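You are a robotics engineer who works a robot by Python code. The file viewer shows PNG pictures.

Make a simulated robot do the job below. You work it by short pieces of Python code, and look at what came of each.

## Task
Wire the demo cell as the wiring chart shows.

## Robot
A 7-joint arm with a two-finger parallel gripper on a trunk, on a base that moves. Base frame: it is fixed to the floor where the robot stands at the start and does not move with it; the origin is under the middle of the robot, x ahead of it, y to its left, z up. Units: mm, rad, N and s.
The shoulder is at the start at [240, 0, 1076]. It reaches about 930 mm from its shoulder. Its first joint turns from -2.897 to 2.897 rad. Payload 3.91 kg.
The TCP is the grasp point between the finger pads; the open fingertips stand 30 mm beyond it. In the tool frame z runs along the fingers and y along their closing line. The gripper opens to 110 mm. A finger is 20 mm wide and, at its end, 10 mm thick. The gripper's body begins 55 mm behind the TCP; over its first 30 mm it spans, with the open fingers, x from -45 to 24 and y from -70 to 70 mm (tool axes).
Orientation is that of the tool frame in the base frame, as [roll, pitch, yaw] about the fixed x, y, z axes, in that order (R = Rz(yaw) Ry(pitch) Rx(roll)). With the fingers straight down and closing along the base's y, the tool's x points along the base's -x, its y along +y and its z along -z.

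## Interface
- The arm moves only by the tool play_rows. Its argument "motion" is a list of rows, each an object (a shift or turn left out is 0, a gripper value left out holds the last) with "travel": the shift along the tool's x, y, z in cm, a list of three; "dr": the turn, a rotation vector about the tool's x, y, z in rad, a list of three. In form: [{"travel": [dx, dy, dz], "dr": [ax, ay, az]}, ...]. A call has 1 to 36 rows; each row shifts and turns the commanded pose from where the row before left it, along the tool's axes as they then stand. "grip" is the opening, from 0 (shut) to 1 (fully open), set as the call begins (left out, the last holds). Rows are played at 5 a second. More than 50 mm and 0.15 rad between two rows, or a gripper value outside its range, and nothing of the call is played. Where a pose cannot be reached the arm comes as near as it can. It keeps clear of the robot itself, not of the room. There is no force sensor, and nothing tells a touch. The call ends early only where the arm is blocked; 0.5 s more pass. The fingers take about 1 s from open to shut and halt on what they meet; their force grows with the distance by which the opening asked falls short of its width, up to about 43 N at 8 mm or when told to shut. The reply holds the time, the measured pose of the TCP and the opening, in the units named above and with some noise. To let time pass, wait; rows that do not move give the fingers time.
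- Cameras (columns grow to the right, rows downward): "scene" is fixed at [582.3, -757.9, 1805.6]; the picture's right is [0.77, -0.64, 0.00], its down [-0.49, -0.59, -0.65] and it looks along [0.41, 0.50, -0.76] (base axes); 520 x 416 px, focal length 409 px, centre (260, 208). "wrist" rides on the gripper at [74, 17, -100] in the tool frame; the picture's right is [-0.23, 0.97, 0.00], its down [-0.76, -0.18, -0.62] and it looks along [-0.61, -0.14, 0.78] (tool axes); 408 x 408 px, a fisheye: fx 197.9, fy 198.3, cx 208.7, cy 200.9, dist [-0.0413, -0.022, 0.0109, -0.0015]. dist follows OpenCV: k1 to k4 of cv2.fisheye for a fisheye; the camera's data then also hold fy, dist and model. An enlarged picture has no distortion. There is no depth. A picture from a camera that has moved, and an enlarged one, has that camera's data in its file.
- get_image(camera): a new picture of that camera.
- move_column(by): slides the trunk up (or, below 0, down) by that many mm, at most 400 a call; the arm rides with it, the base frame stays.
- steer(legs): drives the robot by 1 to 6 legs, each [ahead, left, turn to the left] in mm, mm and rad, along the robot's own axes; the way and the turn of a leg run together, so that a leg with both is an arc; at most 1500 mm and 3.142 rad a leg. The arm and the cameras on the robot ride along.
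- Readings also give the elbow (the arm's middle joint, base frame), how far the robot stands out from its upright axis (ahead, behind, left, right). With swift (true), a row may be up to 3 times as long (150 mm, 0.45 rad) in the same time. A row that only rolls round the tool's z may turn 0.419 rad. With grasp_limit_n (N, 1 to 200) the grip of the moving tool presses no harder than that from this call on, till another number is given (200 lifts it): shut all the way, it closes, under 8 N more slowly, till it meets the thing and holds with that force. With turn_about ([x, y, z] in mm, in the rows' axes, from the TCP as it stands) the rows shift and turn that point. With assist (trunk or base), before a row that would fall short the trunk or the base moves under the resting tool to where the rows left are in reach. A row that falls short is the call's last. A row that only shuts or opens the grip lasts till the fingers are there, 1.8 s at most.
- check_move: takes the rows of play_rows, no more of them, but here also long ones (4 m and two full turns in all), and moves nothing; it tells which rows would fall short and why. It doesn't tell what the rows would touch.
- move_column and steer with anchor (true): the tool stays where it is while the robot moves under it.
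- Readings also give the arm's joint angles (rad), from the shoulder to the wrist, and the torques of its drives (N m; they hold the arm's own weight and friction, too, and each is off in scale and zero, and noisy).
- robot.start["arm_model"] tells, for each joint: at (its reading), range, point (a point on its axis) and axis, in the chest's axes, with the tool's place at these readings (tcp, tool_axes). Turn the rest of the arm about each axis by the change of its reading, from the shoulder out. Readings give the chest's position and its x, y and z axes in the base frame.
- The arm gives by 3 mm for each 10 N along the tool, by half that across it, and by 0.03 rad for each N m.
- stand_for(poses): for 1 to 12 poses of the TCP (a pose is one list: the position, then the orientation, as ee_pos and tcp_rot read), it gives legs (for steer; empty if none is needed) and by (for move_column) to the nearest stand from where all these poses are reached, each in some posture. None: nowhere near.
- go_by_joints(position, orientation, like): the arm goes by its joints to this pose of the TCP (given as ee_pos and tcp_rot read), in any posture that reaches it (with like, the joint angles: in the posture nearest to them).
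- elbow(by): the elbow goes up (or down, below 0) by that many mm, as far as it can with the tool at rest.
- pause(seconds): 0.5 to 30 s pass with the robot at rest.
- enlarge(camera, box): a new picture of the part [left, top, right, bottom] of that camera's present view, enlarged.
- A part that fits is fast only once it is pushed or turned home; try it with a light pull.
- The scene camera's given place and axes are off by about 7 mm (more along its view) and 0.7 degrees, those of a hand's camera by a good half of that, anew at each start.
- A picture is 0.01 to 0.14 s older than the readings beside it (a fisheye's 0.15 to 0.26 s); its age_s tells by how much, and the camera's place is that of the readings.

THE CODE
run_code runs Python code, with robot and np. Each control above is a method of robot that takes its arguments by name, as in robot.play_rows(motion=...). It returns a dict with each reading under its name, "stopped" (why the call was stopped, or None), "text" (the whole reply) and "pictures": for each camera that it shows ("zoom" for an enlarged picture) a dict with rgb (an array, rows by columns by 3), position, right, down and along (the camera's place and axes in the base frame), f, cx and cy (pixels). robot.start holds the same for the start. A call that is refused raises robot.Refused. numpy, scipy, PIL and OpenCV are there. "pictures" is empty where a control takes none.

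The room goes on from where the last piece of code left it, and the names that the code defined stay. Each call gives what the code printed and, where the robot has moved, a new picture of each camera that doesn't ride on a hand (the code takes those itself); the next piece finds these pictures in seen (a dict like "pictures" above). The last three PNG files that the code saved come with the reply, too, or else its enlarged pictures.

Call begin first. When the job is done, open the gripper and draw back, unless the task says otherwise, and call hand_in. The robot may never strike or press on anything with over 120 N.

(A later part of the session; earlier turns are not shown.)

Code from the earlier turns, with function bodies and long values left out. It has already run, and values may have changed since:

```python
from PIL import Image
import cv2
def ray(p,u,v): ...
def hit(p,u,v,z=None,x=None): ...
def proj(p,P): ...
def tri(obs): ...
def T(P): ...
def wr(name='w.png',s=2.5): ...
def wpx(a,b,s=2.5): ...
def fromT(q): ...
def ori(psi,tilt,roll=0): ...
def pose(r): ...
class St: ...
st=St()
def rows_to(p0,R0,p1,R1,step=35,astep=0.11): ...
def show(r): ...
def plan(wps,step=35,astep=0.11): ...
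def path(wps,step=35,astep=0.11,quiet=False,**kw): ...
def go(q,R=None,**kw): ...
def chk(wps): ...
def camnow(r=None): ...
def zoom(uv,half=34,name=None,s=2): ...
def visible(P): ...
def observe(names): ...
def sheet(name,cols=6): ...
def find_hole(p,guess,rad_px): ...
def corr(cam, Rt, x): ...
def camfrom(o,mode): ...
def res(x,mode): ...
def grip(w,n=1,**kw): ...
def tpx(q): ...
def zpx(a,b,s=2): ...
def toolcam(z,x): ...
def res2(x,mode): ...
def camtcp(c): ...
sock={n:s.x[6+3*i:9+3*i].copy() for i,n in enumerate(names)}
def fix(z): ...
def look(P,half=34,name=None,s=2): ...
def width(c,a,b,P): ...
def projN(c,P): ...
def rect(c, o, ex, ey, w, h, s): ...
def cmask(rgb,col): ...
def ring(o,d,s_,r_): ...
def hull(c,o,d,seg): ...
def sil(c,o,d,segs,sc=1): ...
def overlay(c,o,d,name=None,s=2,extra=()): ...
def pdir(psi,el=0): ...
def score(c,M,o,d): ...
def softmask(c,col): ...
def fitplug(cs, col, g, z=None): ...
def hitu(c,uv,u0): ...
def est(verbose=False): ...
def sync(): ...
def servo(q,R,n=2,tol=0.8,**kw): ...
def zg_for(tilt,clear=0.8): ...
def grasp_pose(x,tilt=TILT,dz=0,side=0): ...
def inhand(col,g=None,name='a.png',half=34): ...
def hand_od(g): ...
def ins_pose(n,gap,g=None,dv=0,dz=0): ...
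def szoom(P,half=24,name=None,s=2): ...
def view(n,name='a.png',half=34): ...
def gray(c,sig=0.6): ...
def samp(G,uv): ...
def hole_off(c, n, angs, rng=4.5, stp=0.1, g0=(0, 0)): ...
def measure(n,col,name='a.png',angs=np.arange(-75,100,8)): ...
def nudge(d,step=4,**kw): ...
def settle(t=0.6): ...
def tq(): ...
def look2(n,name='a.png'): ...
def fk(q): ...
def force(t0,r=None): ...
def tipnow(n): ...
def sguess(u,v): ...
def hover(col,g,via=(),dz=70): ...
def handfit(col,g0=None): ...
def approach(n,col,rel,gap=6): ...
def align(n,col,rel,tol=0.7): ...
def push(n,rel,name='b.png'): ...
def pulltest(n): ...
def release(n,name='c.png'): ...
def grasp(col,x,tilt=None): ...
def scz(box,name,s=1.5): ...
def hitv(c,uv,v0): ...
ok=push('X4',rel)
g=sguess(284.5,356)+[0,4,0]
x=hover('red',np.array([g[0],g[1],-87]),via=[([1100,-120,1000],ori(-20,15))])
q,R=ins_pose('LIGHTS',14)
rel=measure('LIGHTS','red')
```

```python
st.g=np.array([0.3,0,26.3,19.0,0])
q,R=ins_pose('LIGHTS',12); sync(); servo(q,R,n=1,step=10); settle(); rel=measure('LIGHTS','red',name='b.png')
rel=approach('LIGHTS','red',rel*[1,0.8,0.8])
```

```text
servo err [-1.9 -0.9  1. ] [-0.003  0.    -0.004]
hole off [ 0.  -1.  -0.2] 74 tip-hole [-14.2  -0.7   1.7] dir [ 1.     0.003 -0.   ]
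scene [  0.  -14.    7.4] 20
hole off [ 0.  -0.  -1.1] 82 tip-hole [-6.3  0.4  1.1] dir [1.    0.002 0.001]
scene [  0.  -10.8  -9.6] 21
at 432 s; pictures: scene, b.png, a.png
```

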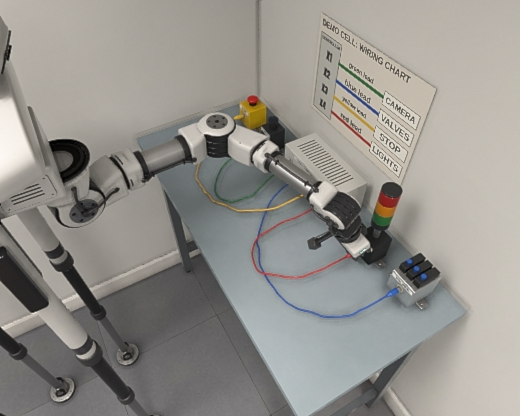

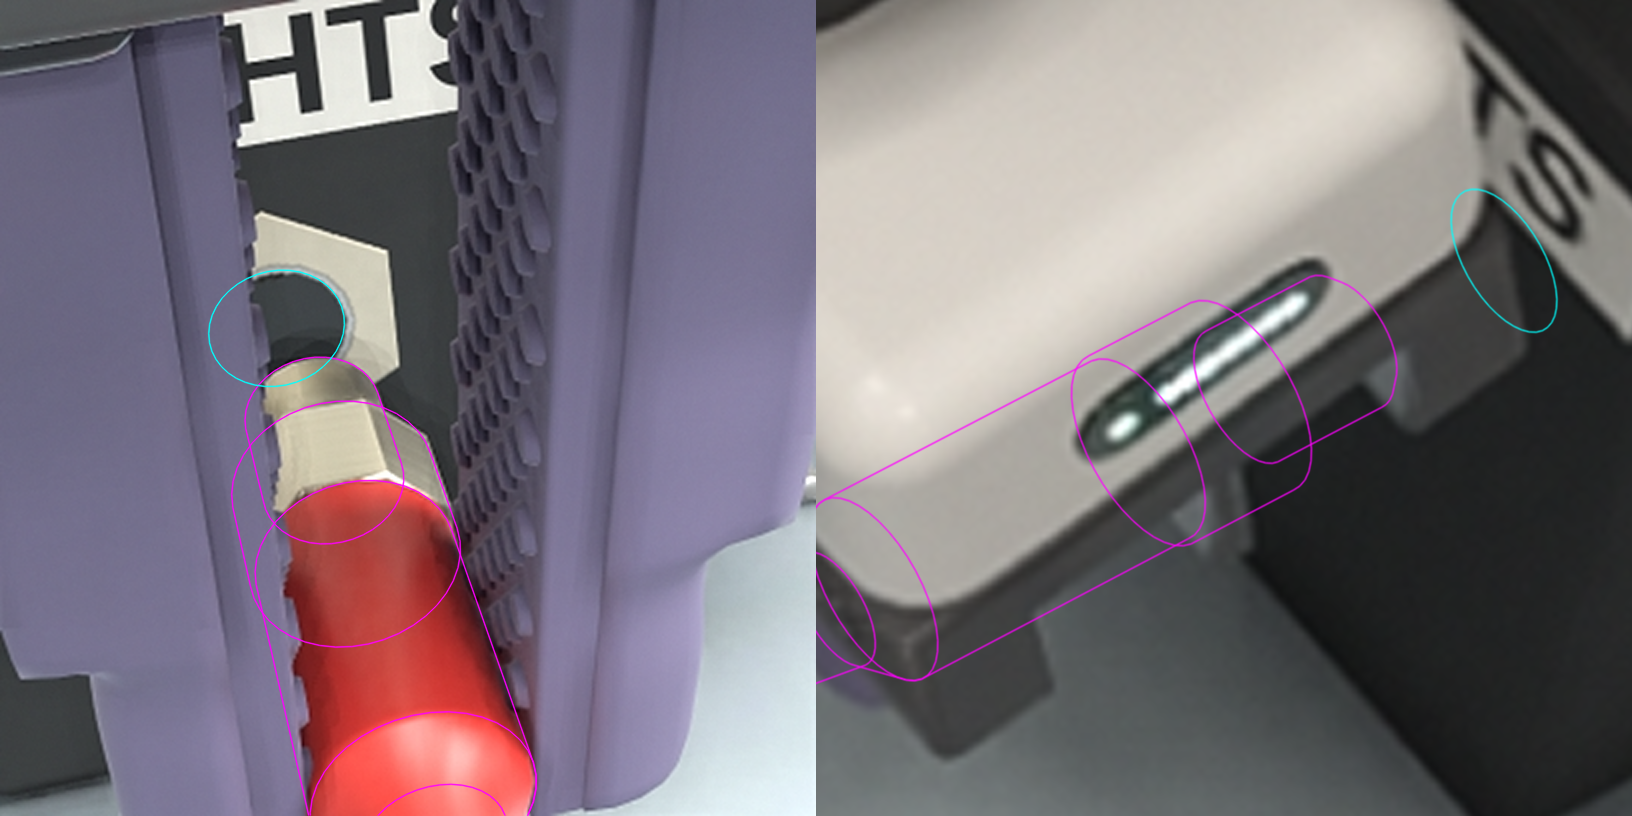

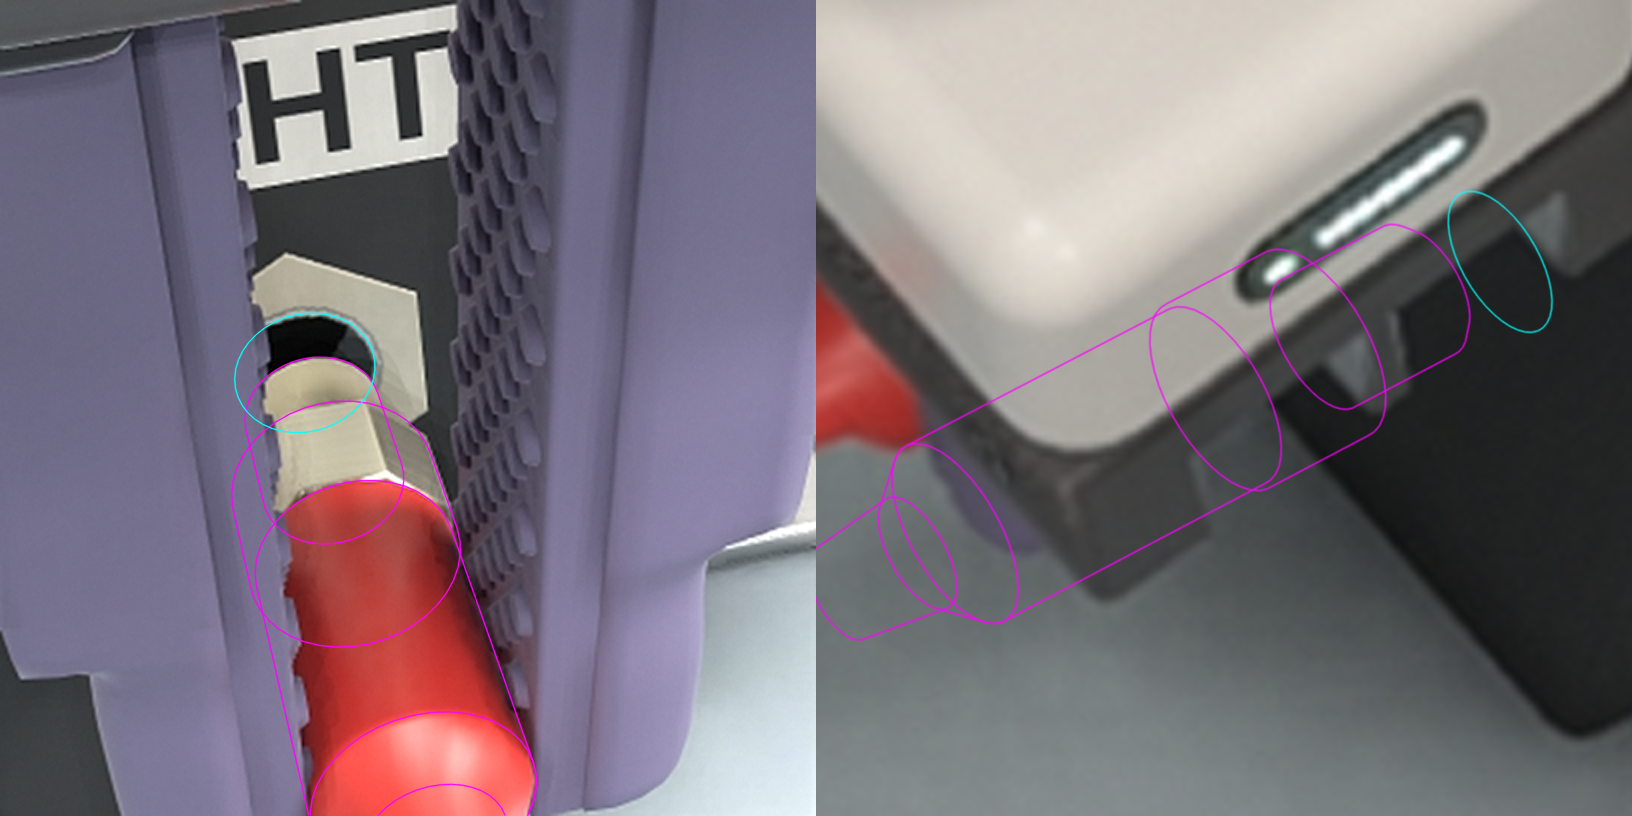

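```python
rel=align('LIGHTS','red',rel*[1,1,0.8],tol=0.8)
ok=push('LIGHTS',rel); print(ok)
scz([320,180,440,276],'c.png')
```

```text
hole off [ 0.  -0.2  0.4] 91 tip-hole [-5.9  0.5  0.3] dir [ 1.     0.003 -0.001]
scene [  0.  -10.8 -10.6] 21
1.0:[ 2.  1. -3.] 3.4:[ 2.  1. -2.] 2.9:[ 4. -1. -2.] 4.0:[ 5. -1. -2.] 5.5:[ 9. -2. -2.] 5.4:[11. -2. -1.] 6.2:[12. -2. -1.] 8.8:[10. -0. -2.] 9.8:[11. -0. -3.] 10.2:[17. -1. -1.] 10.1:[20. -2. -3.] 10.2:[23. -2. -1.]
tip-sock [ 9.6 -1.  -0.7]
True
at 446 s; pictures: scene, a.png, b.png, c.png
```

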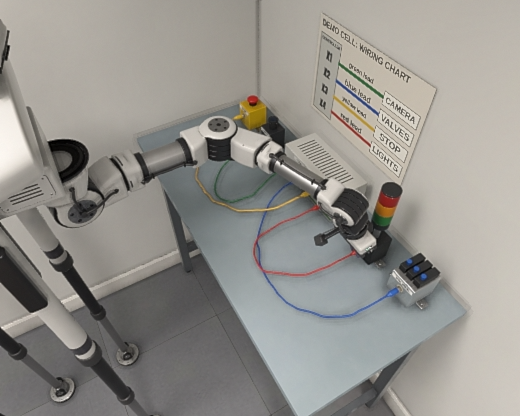

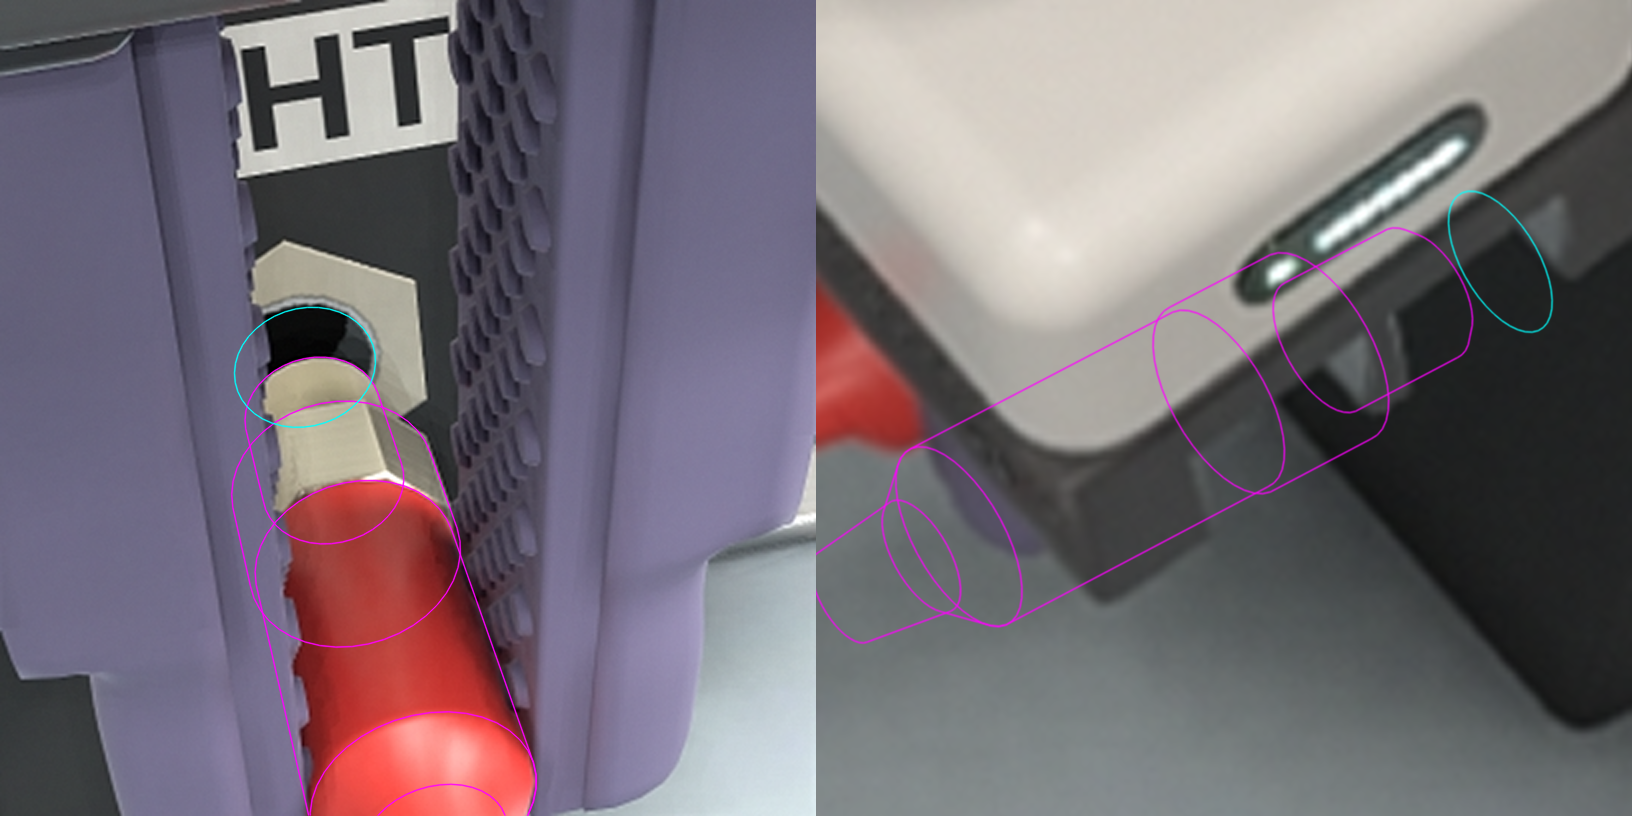

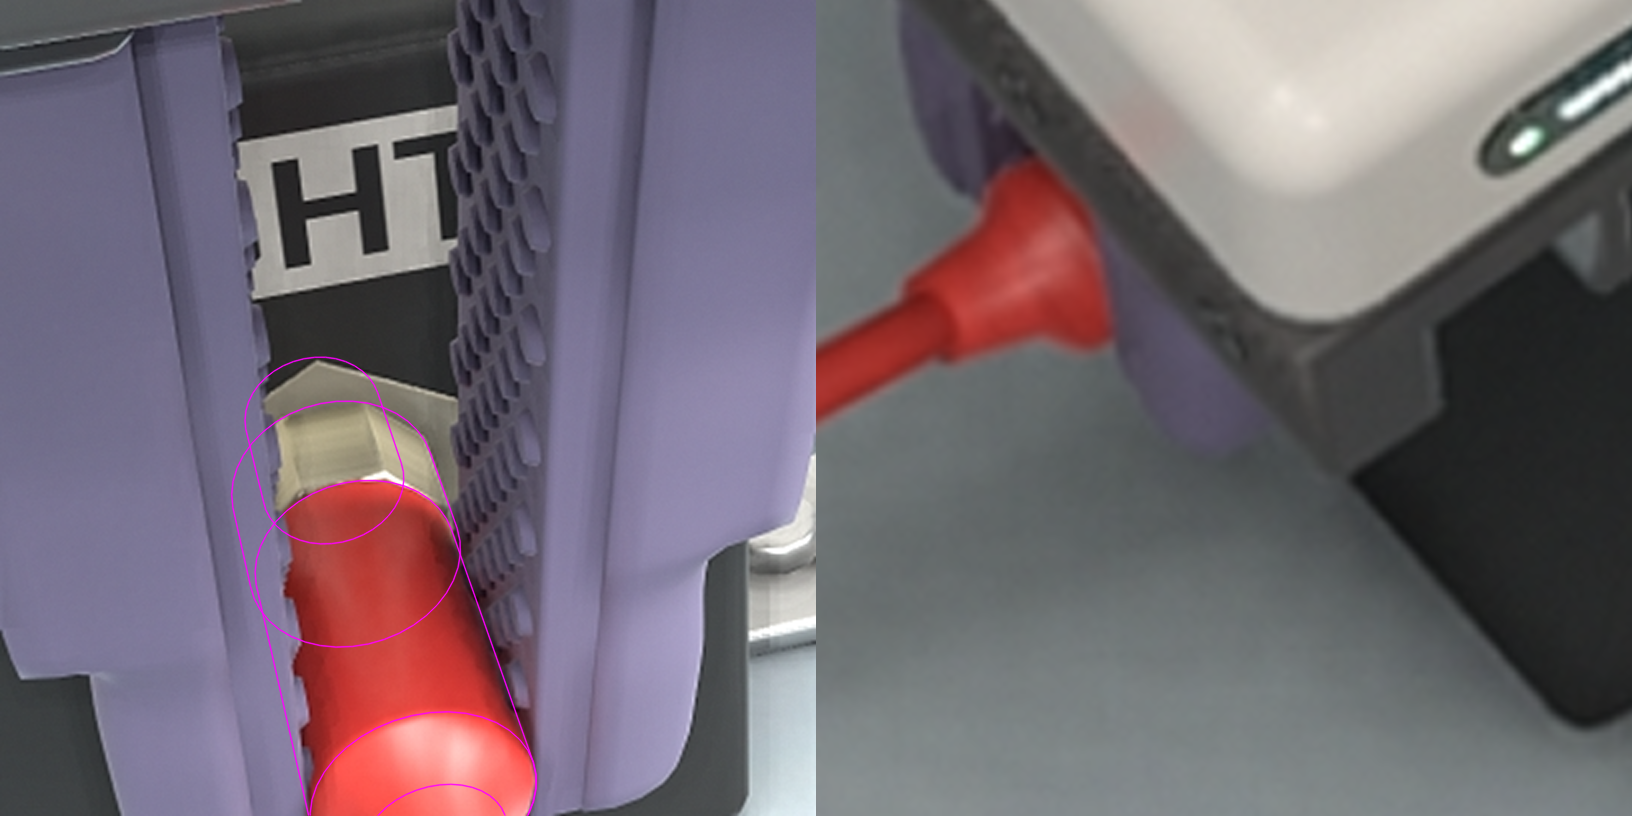

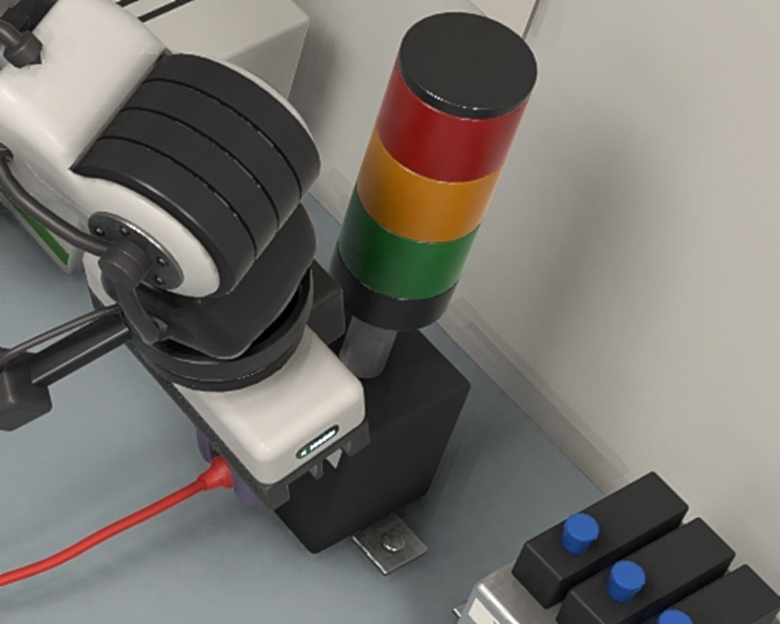

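```python
pulltest('LIGHTS'); release('LIGHTS')
path([([1130,-225,1020],None),([1000,120,1100],ori(0,30))]); grip(110); settle(2.0); sync()
rows=[]
for n in ['STOP','CAMERA','X1','X2','X3','X4','LIGHTS','VALVES']:
    z=szoom(sock[n]+[-15,0,0],33); u,v=projN(z,fromT(sock[n]+[-15,4,0]))
    rows.append(cv2.getRectSubPix(cv2.resize(z['rgb'],None,fx=2.5,fy=2.5,interpolation=cv2.INTER_CUBIC),(400,400),(float(u*2.5),float(v*2.5))))
Image.fromarray(np.vstack([np.hstack(rows[:4]),np.hstack(rows[4:])])).save('a.png')
scz([170,10,470,340],'b.png',2)
```

```text
pull 10.6:[17. -1. -2.] 10.7:[ 9.  1. -2.] 10.1:[ 7.  2. -1.] 10.5:[ 1.  3. -1.] 9.9:[-2.  4. -1.] 9.9:[-2.  3. -1.] 9.7:[-4.  4. -2.] 10.1:[-7.  4. -3.] re 10.0:[ 7.  1. -1.]
t=463.2 T [1002.2  120.8 1097.1] err [ 2.2  0.8 -2.9] rerr [ 0.002 -0.004  0.003] g 30.0 elb [ 731.  417. 1153.] q [-1.44  1.52  1.08  2.54 -1.48 -1.64 -1.06]
at 466 s; pictures: scene, c.png, a.png, b.png
```

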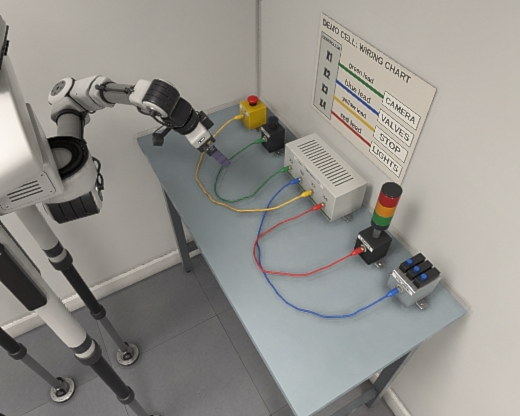

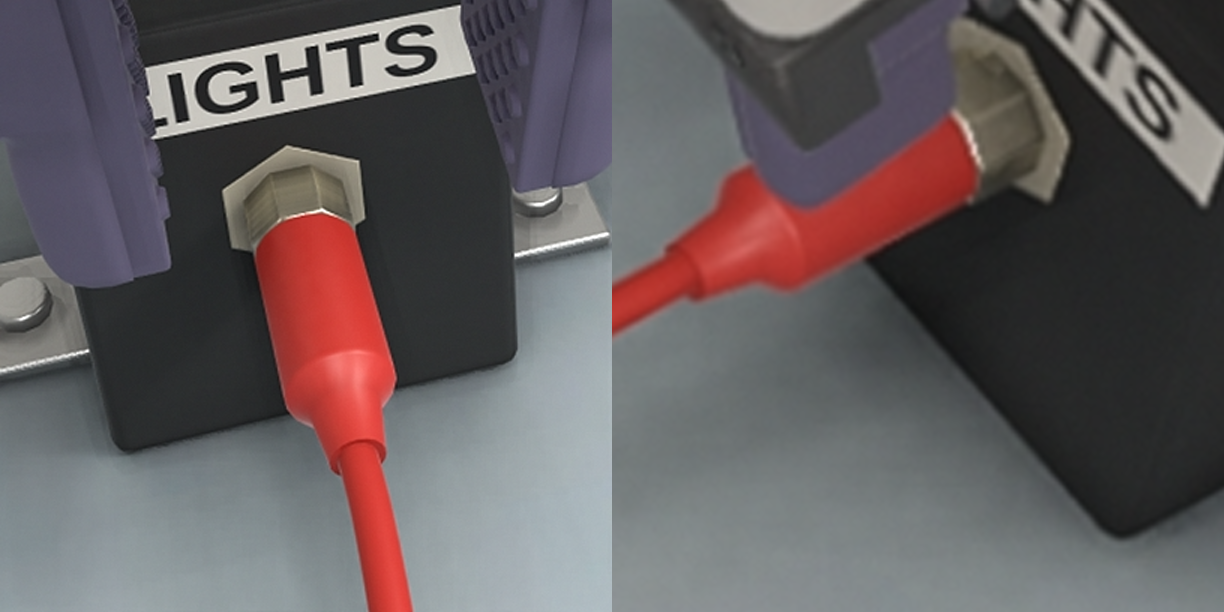

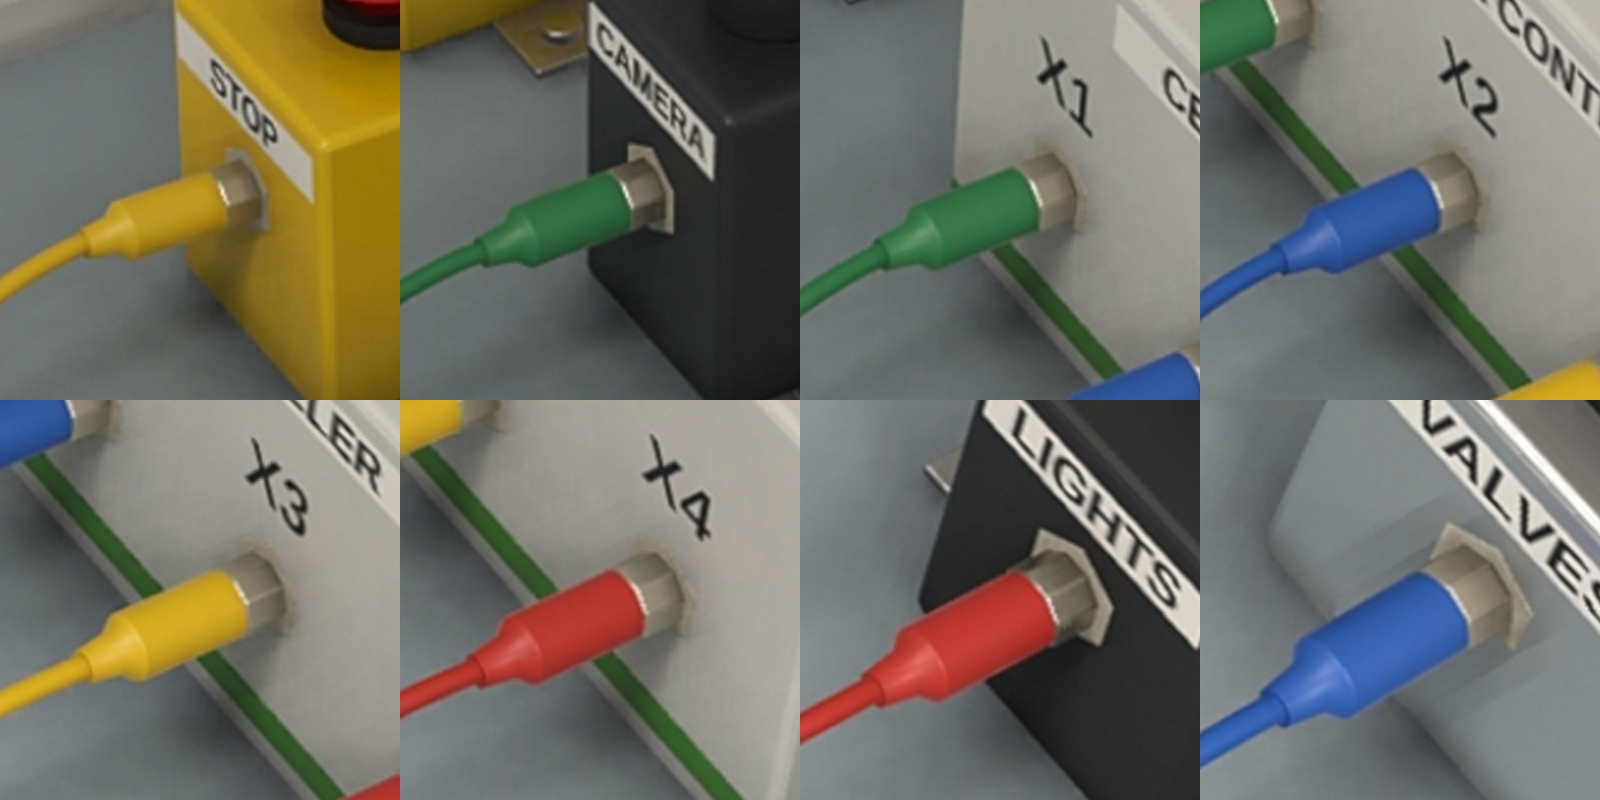

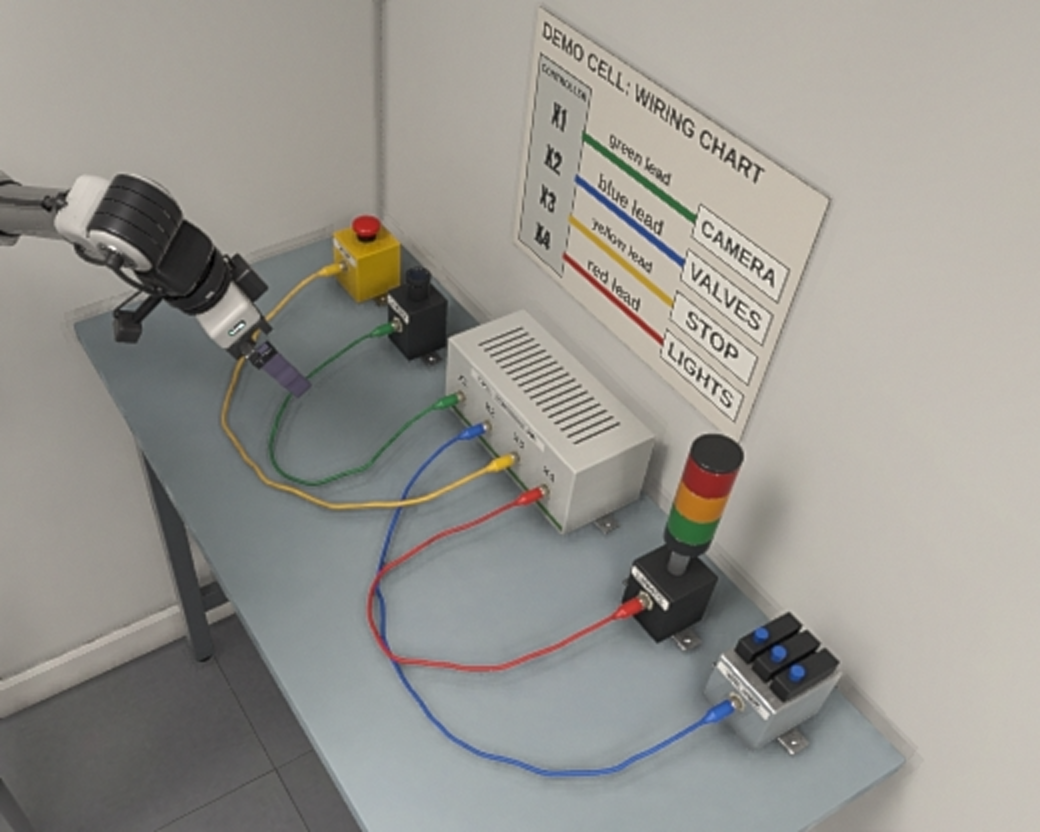

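Request:
hand_in()

```text
Handed in.
```

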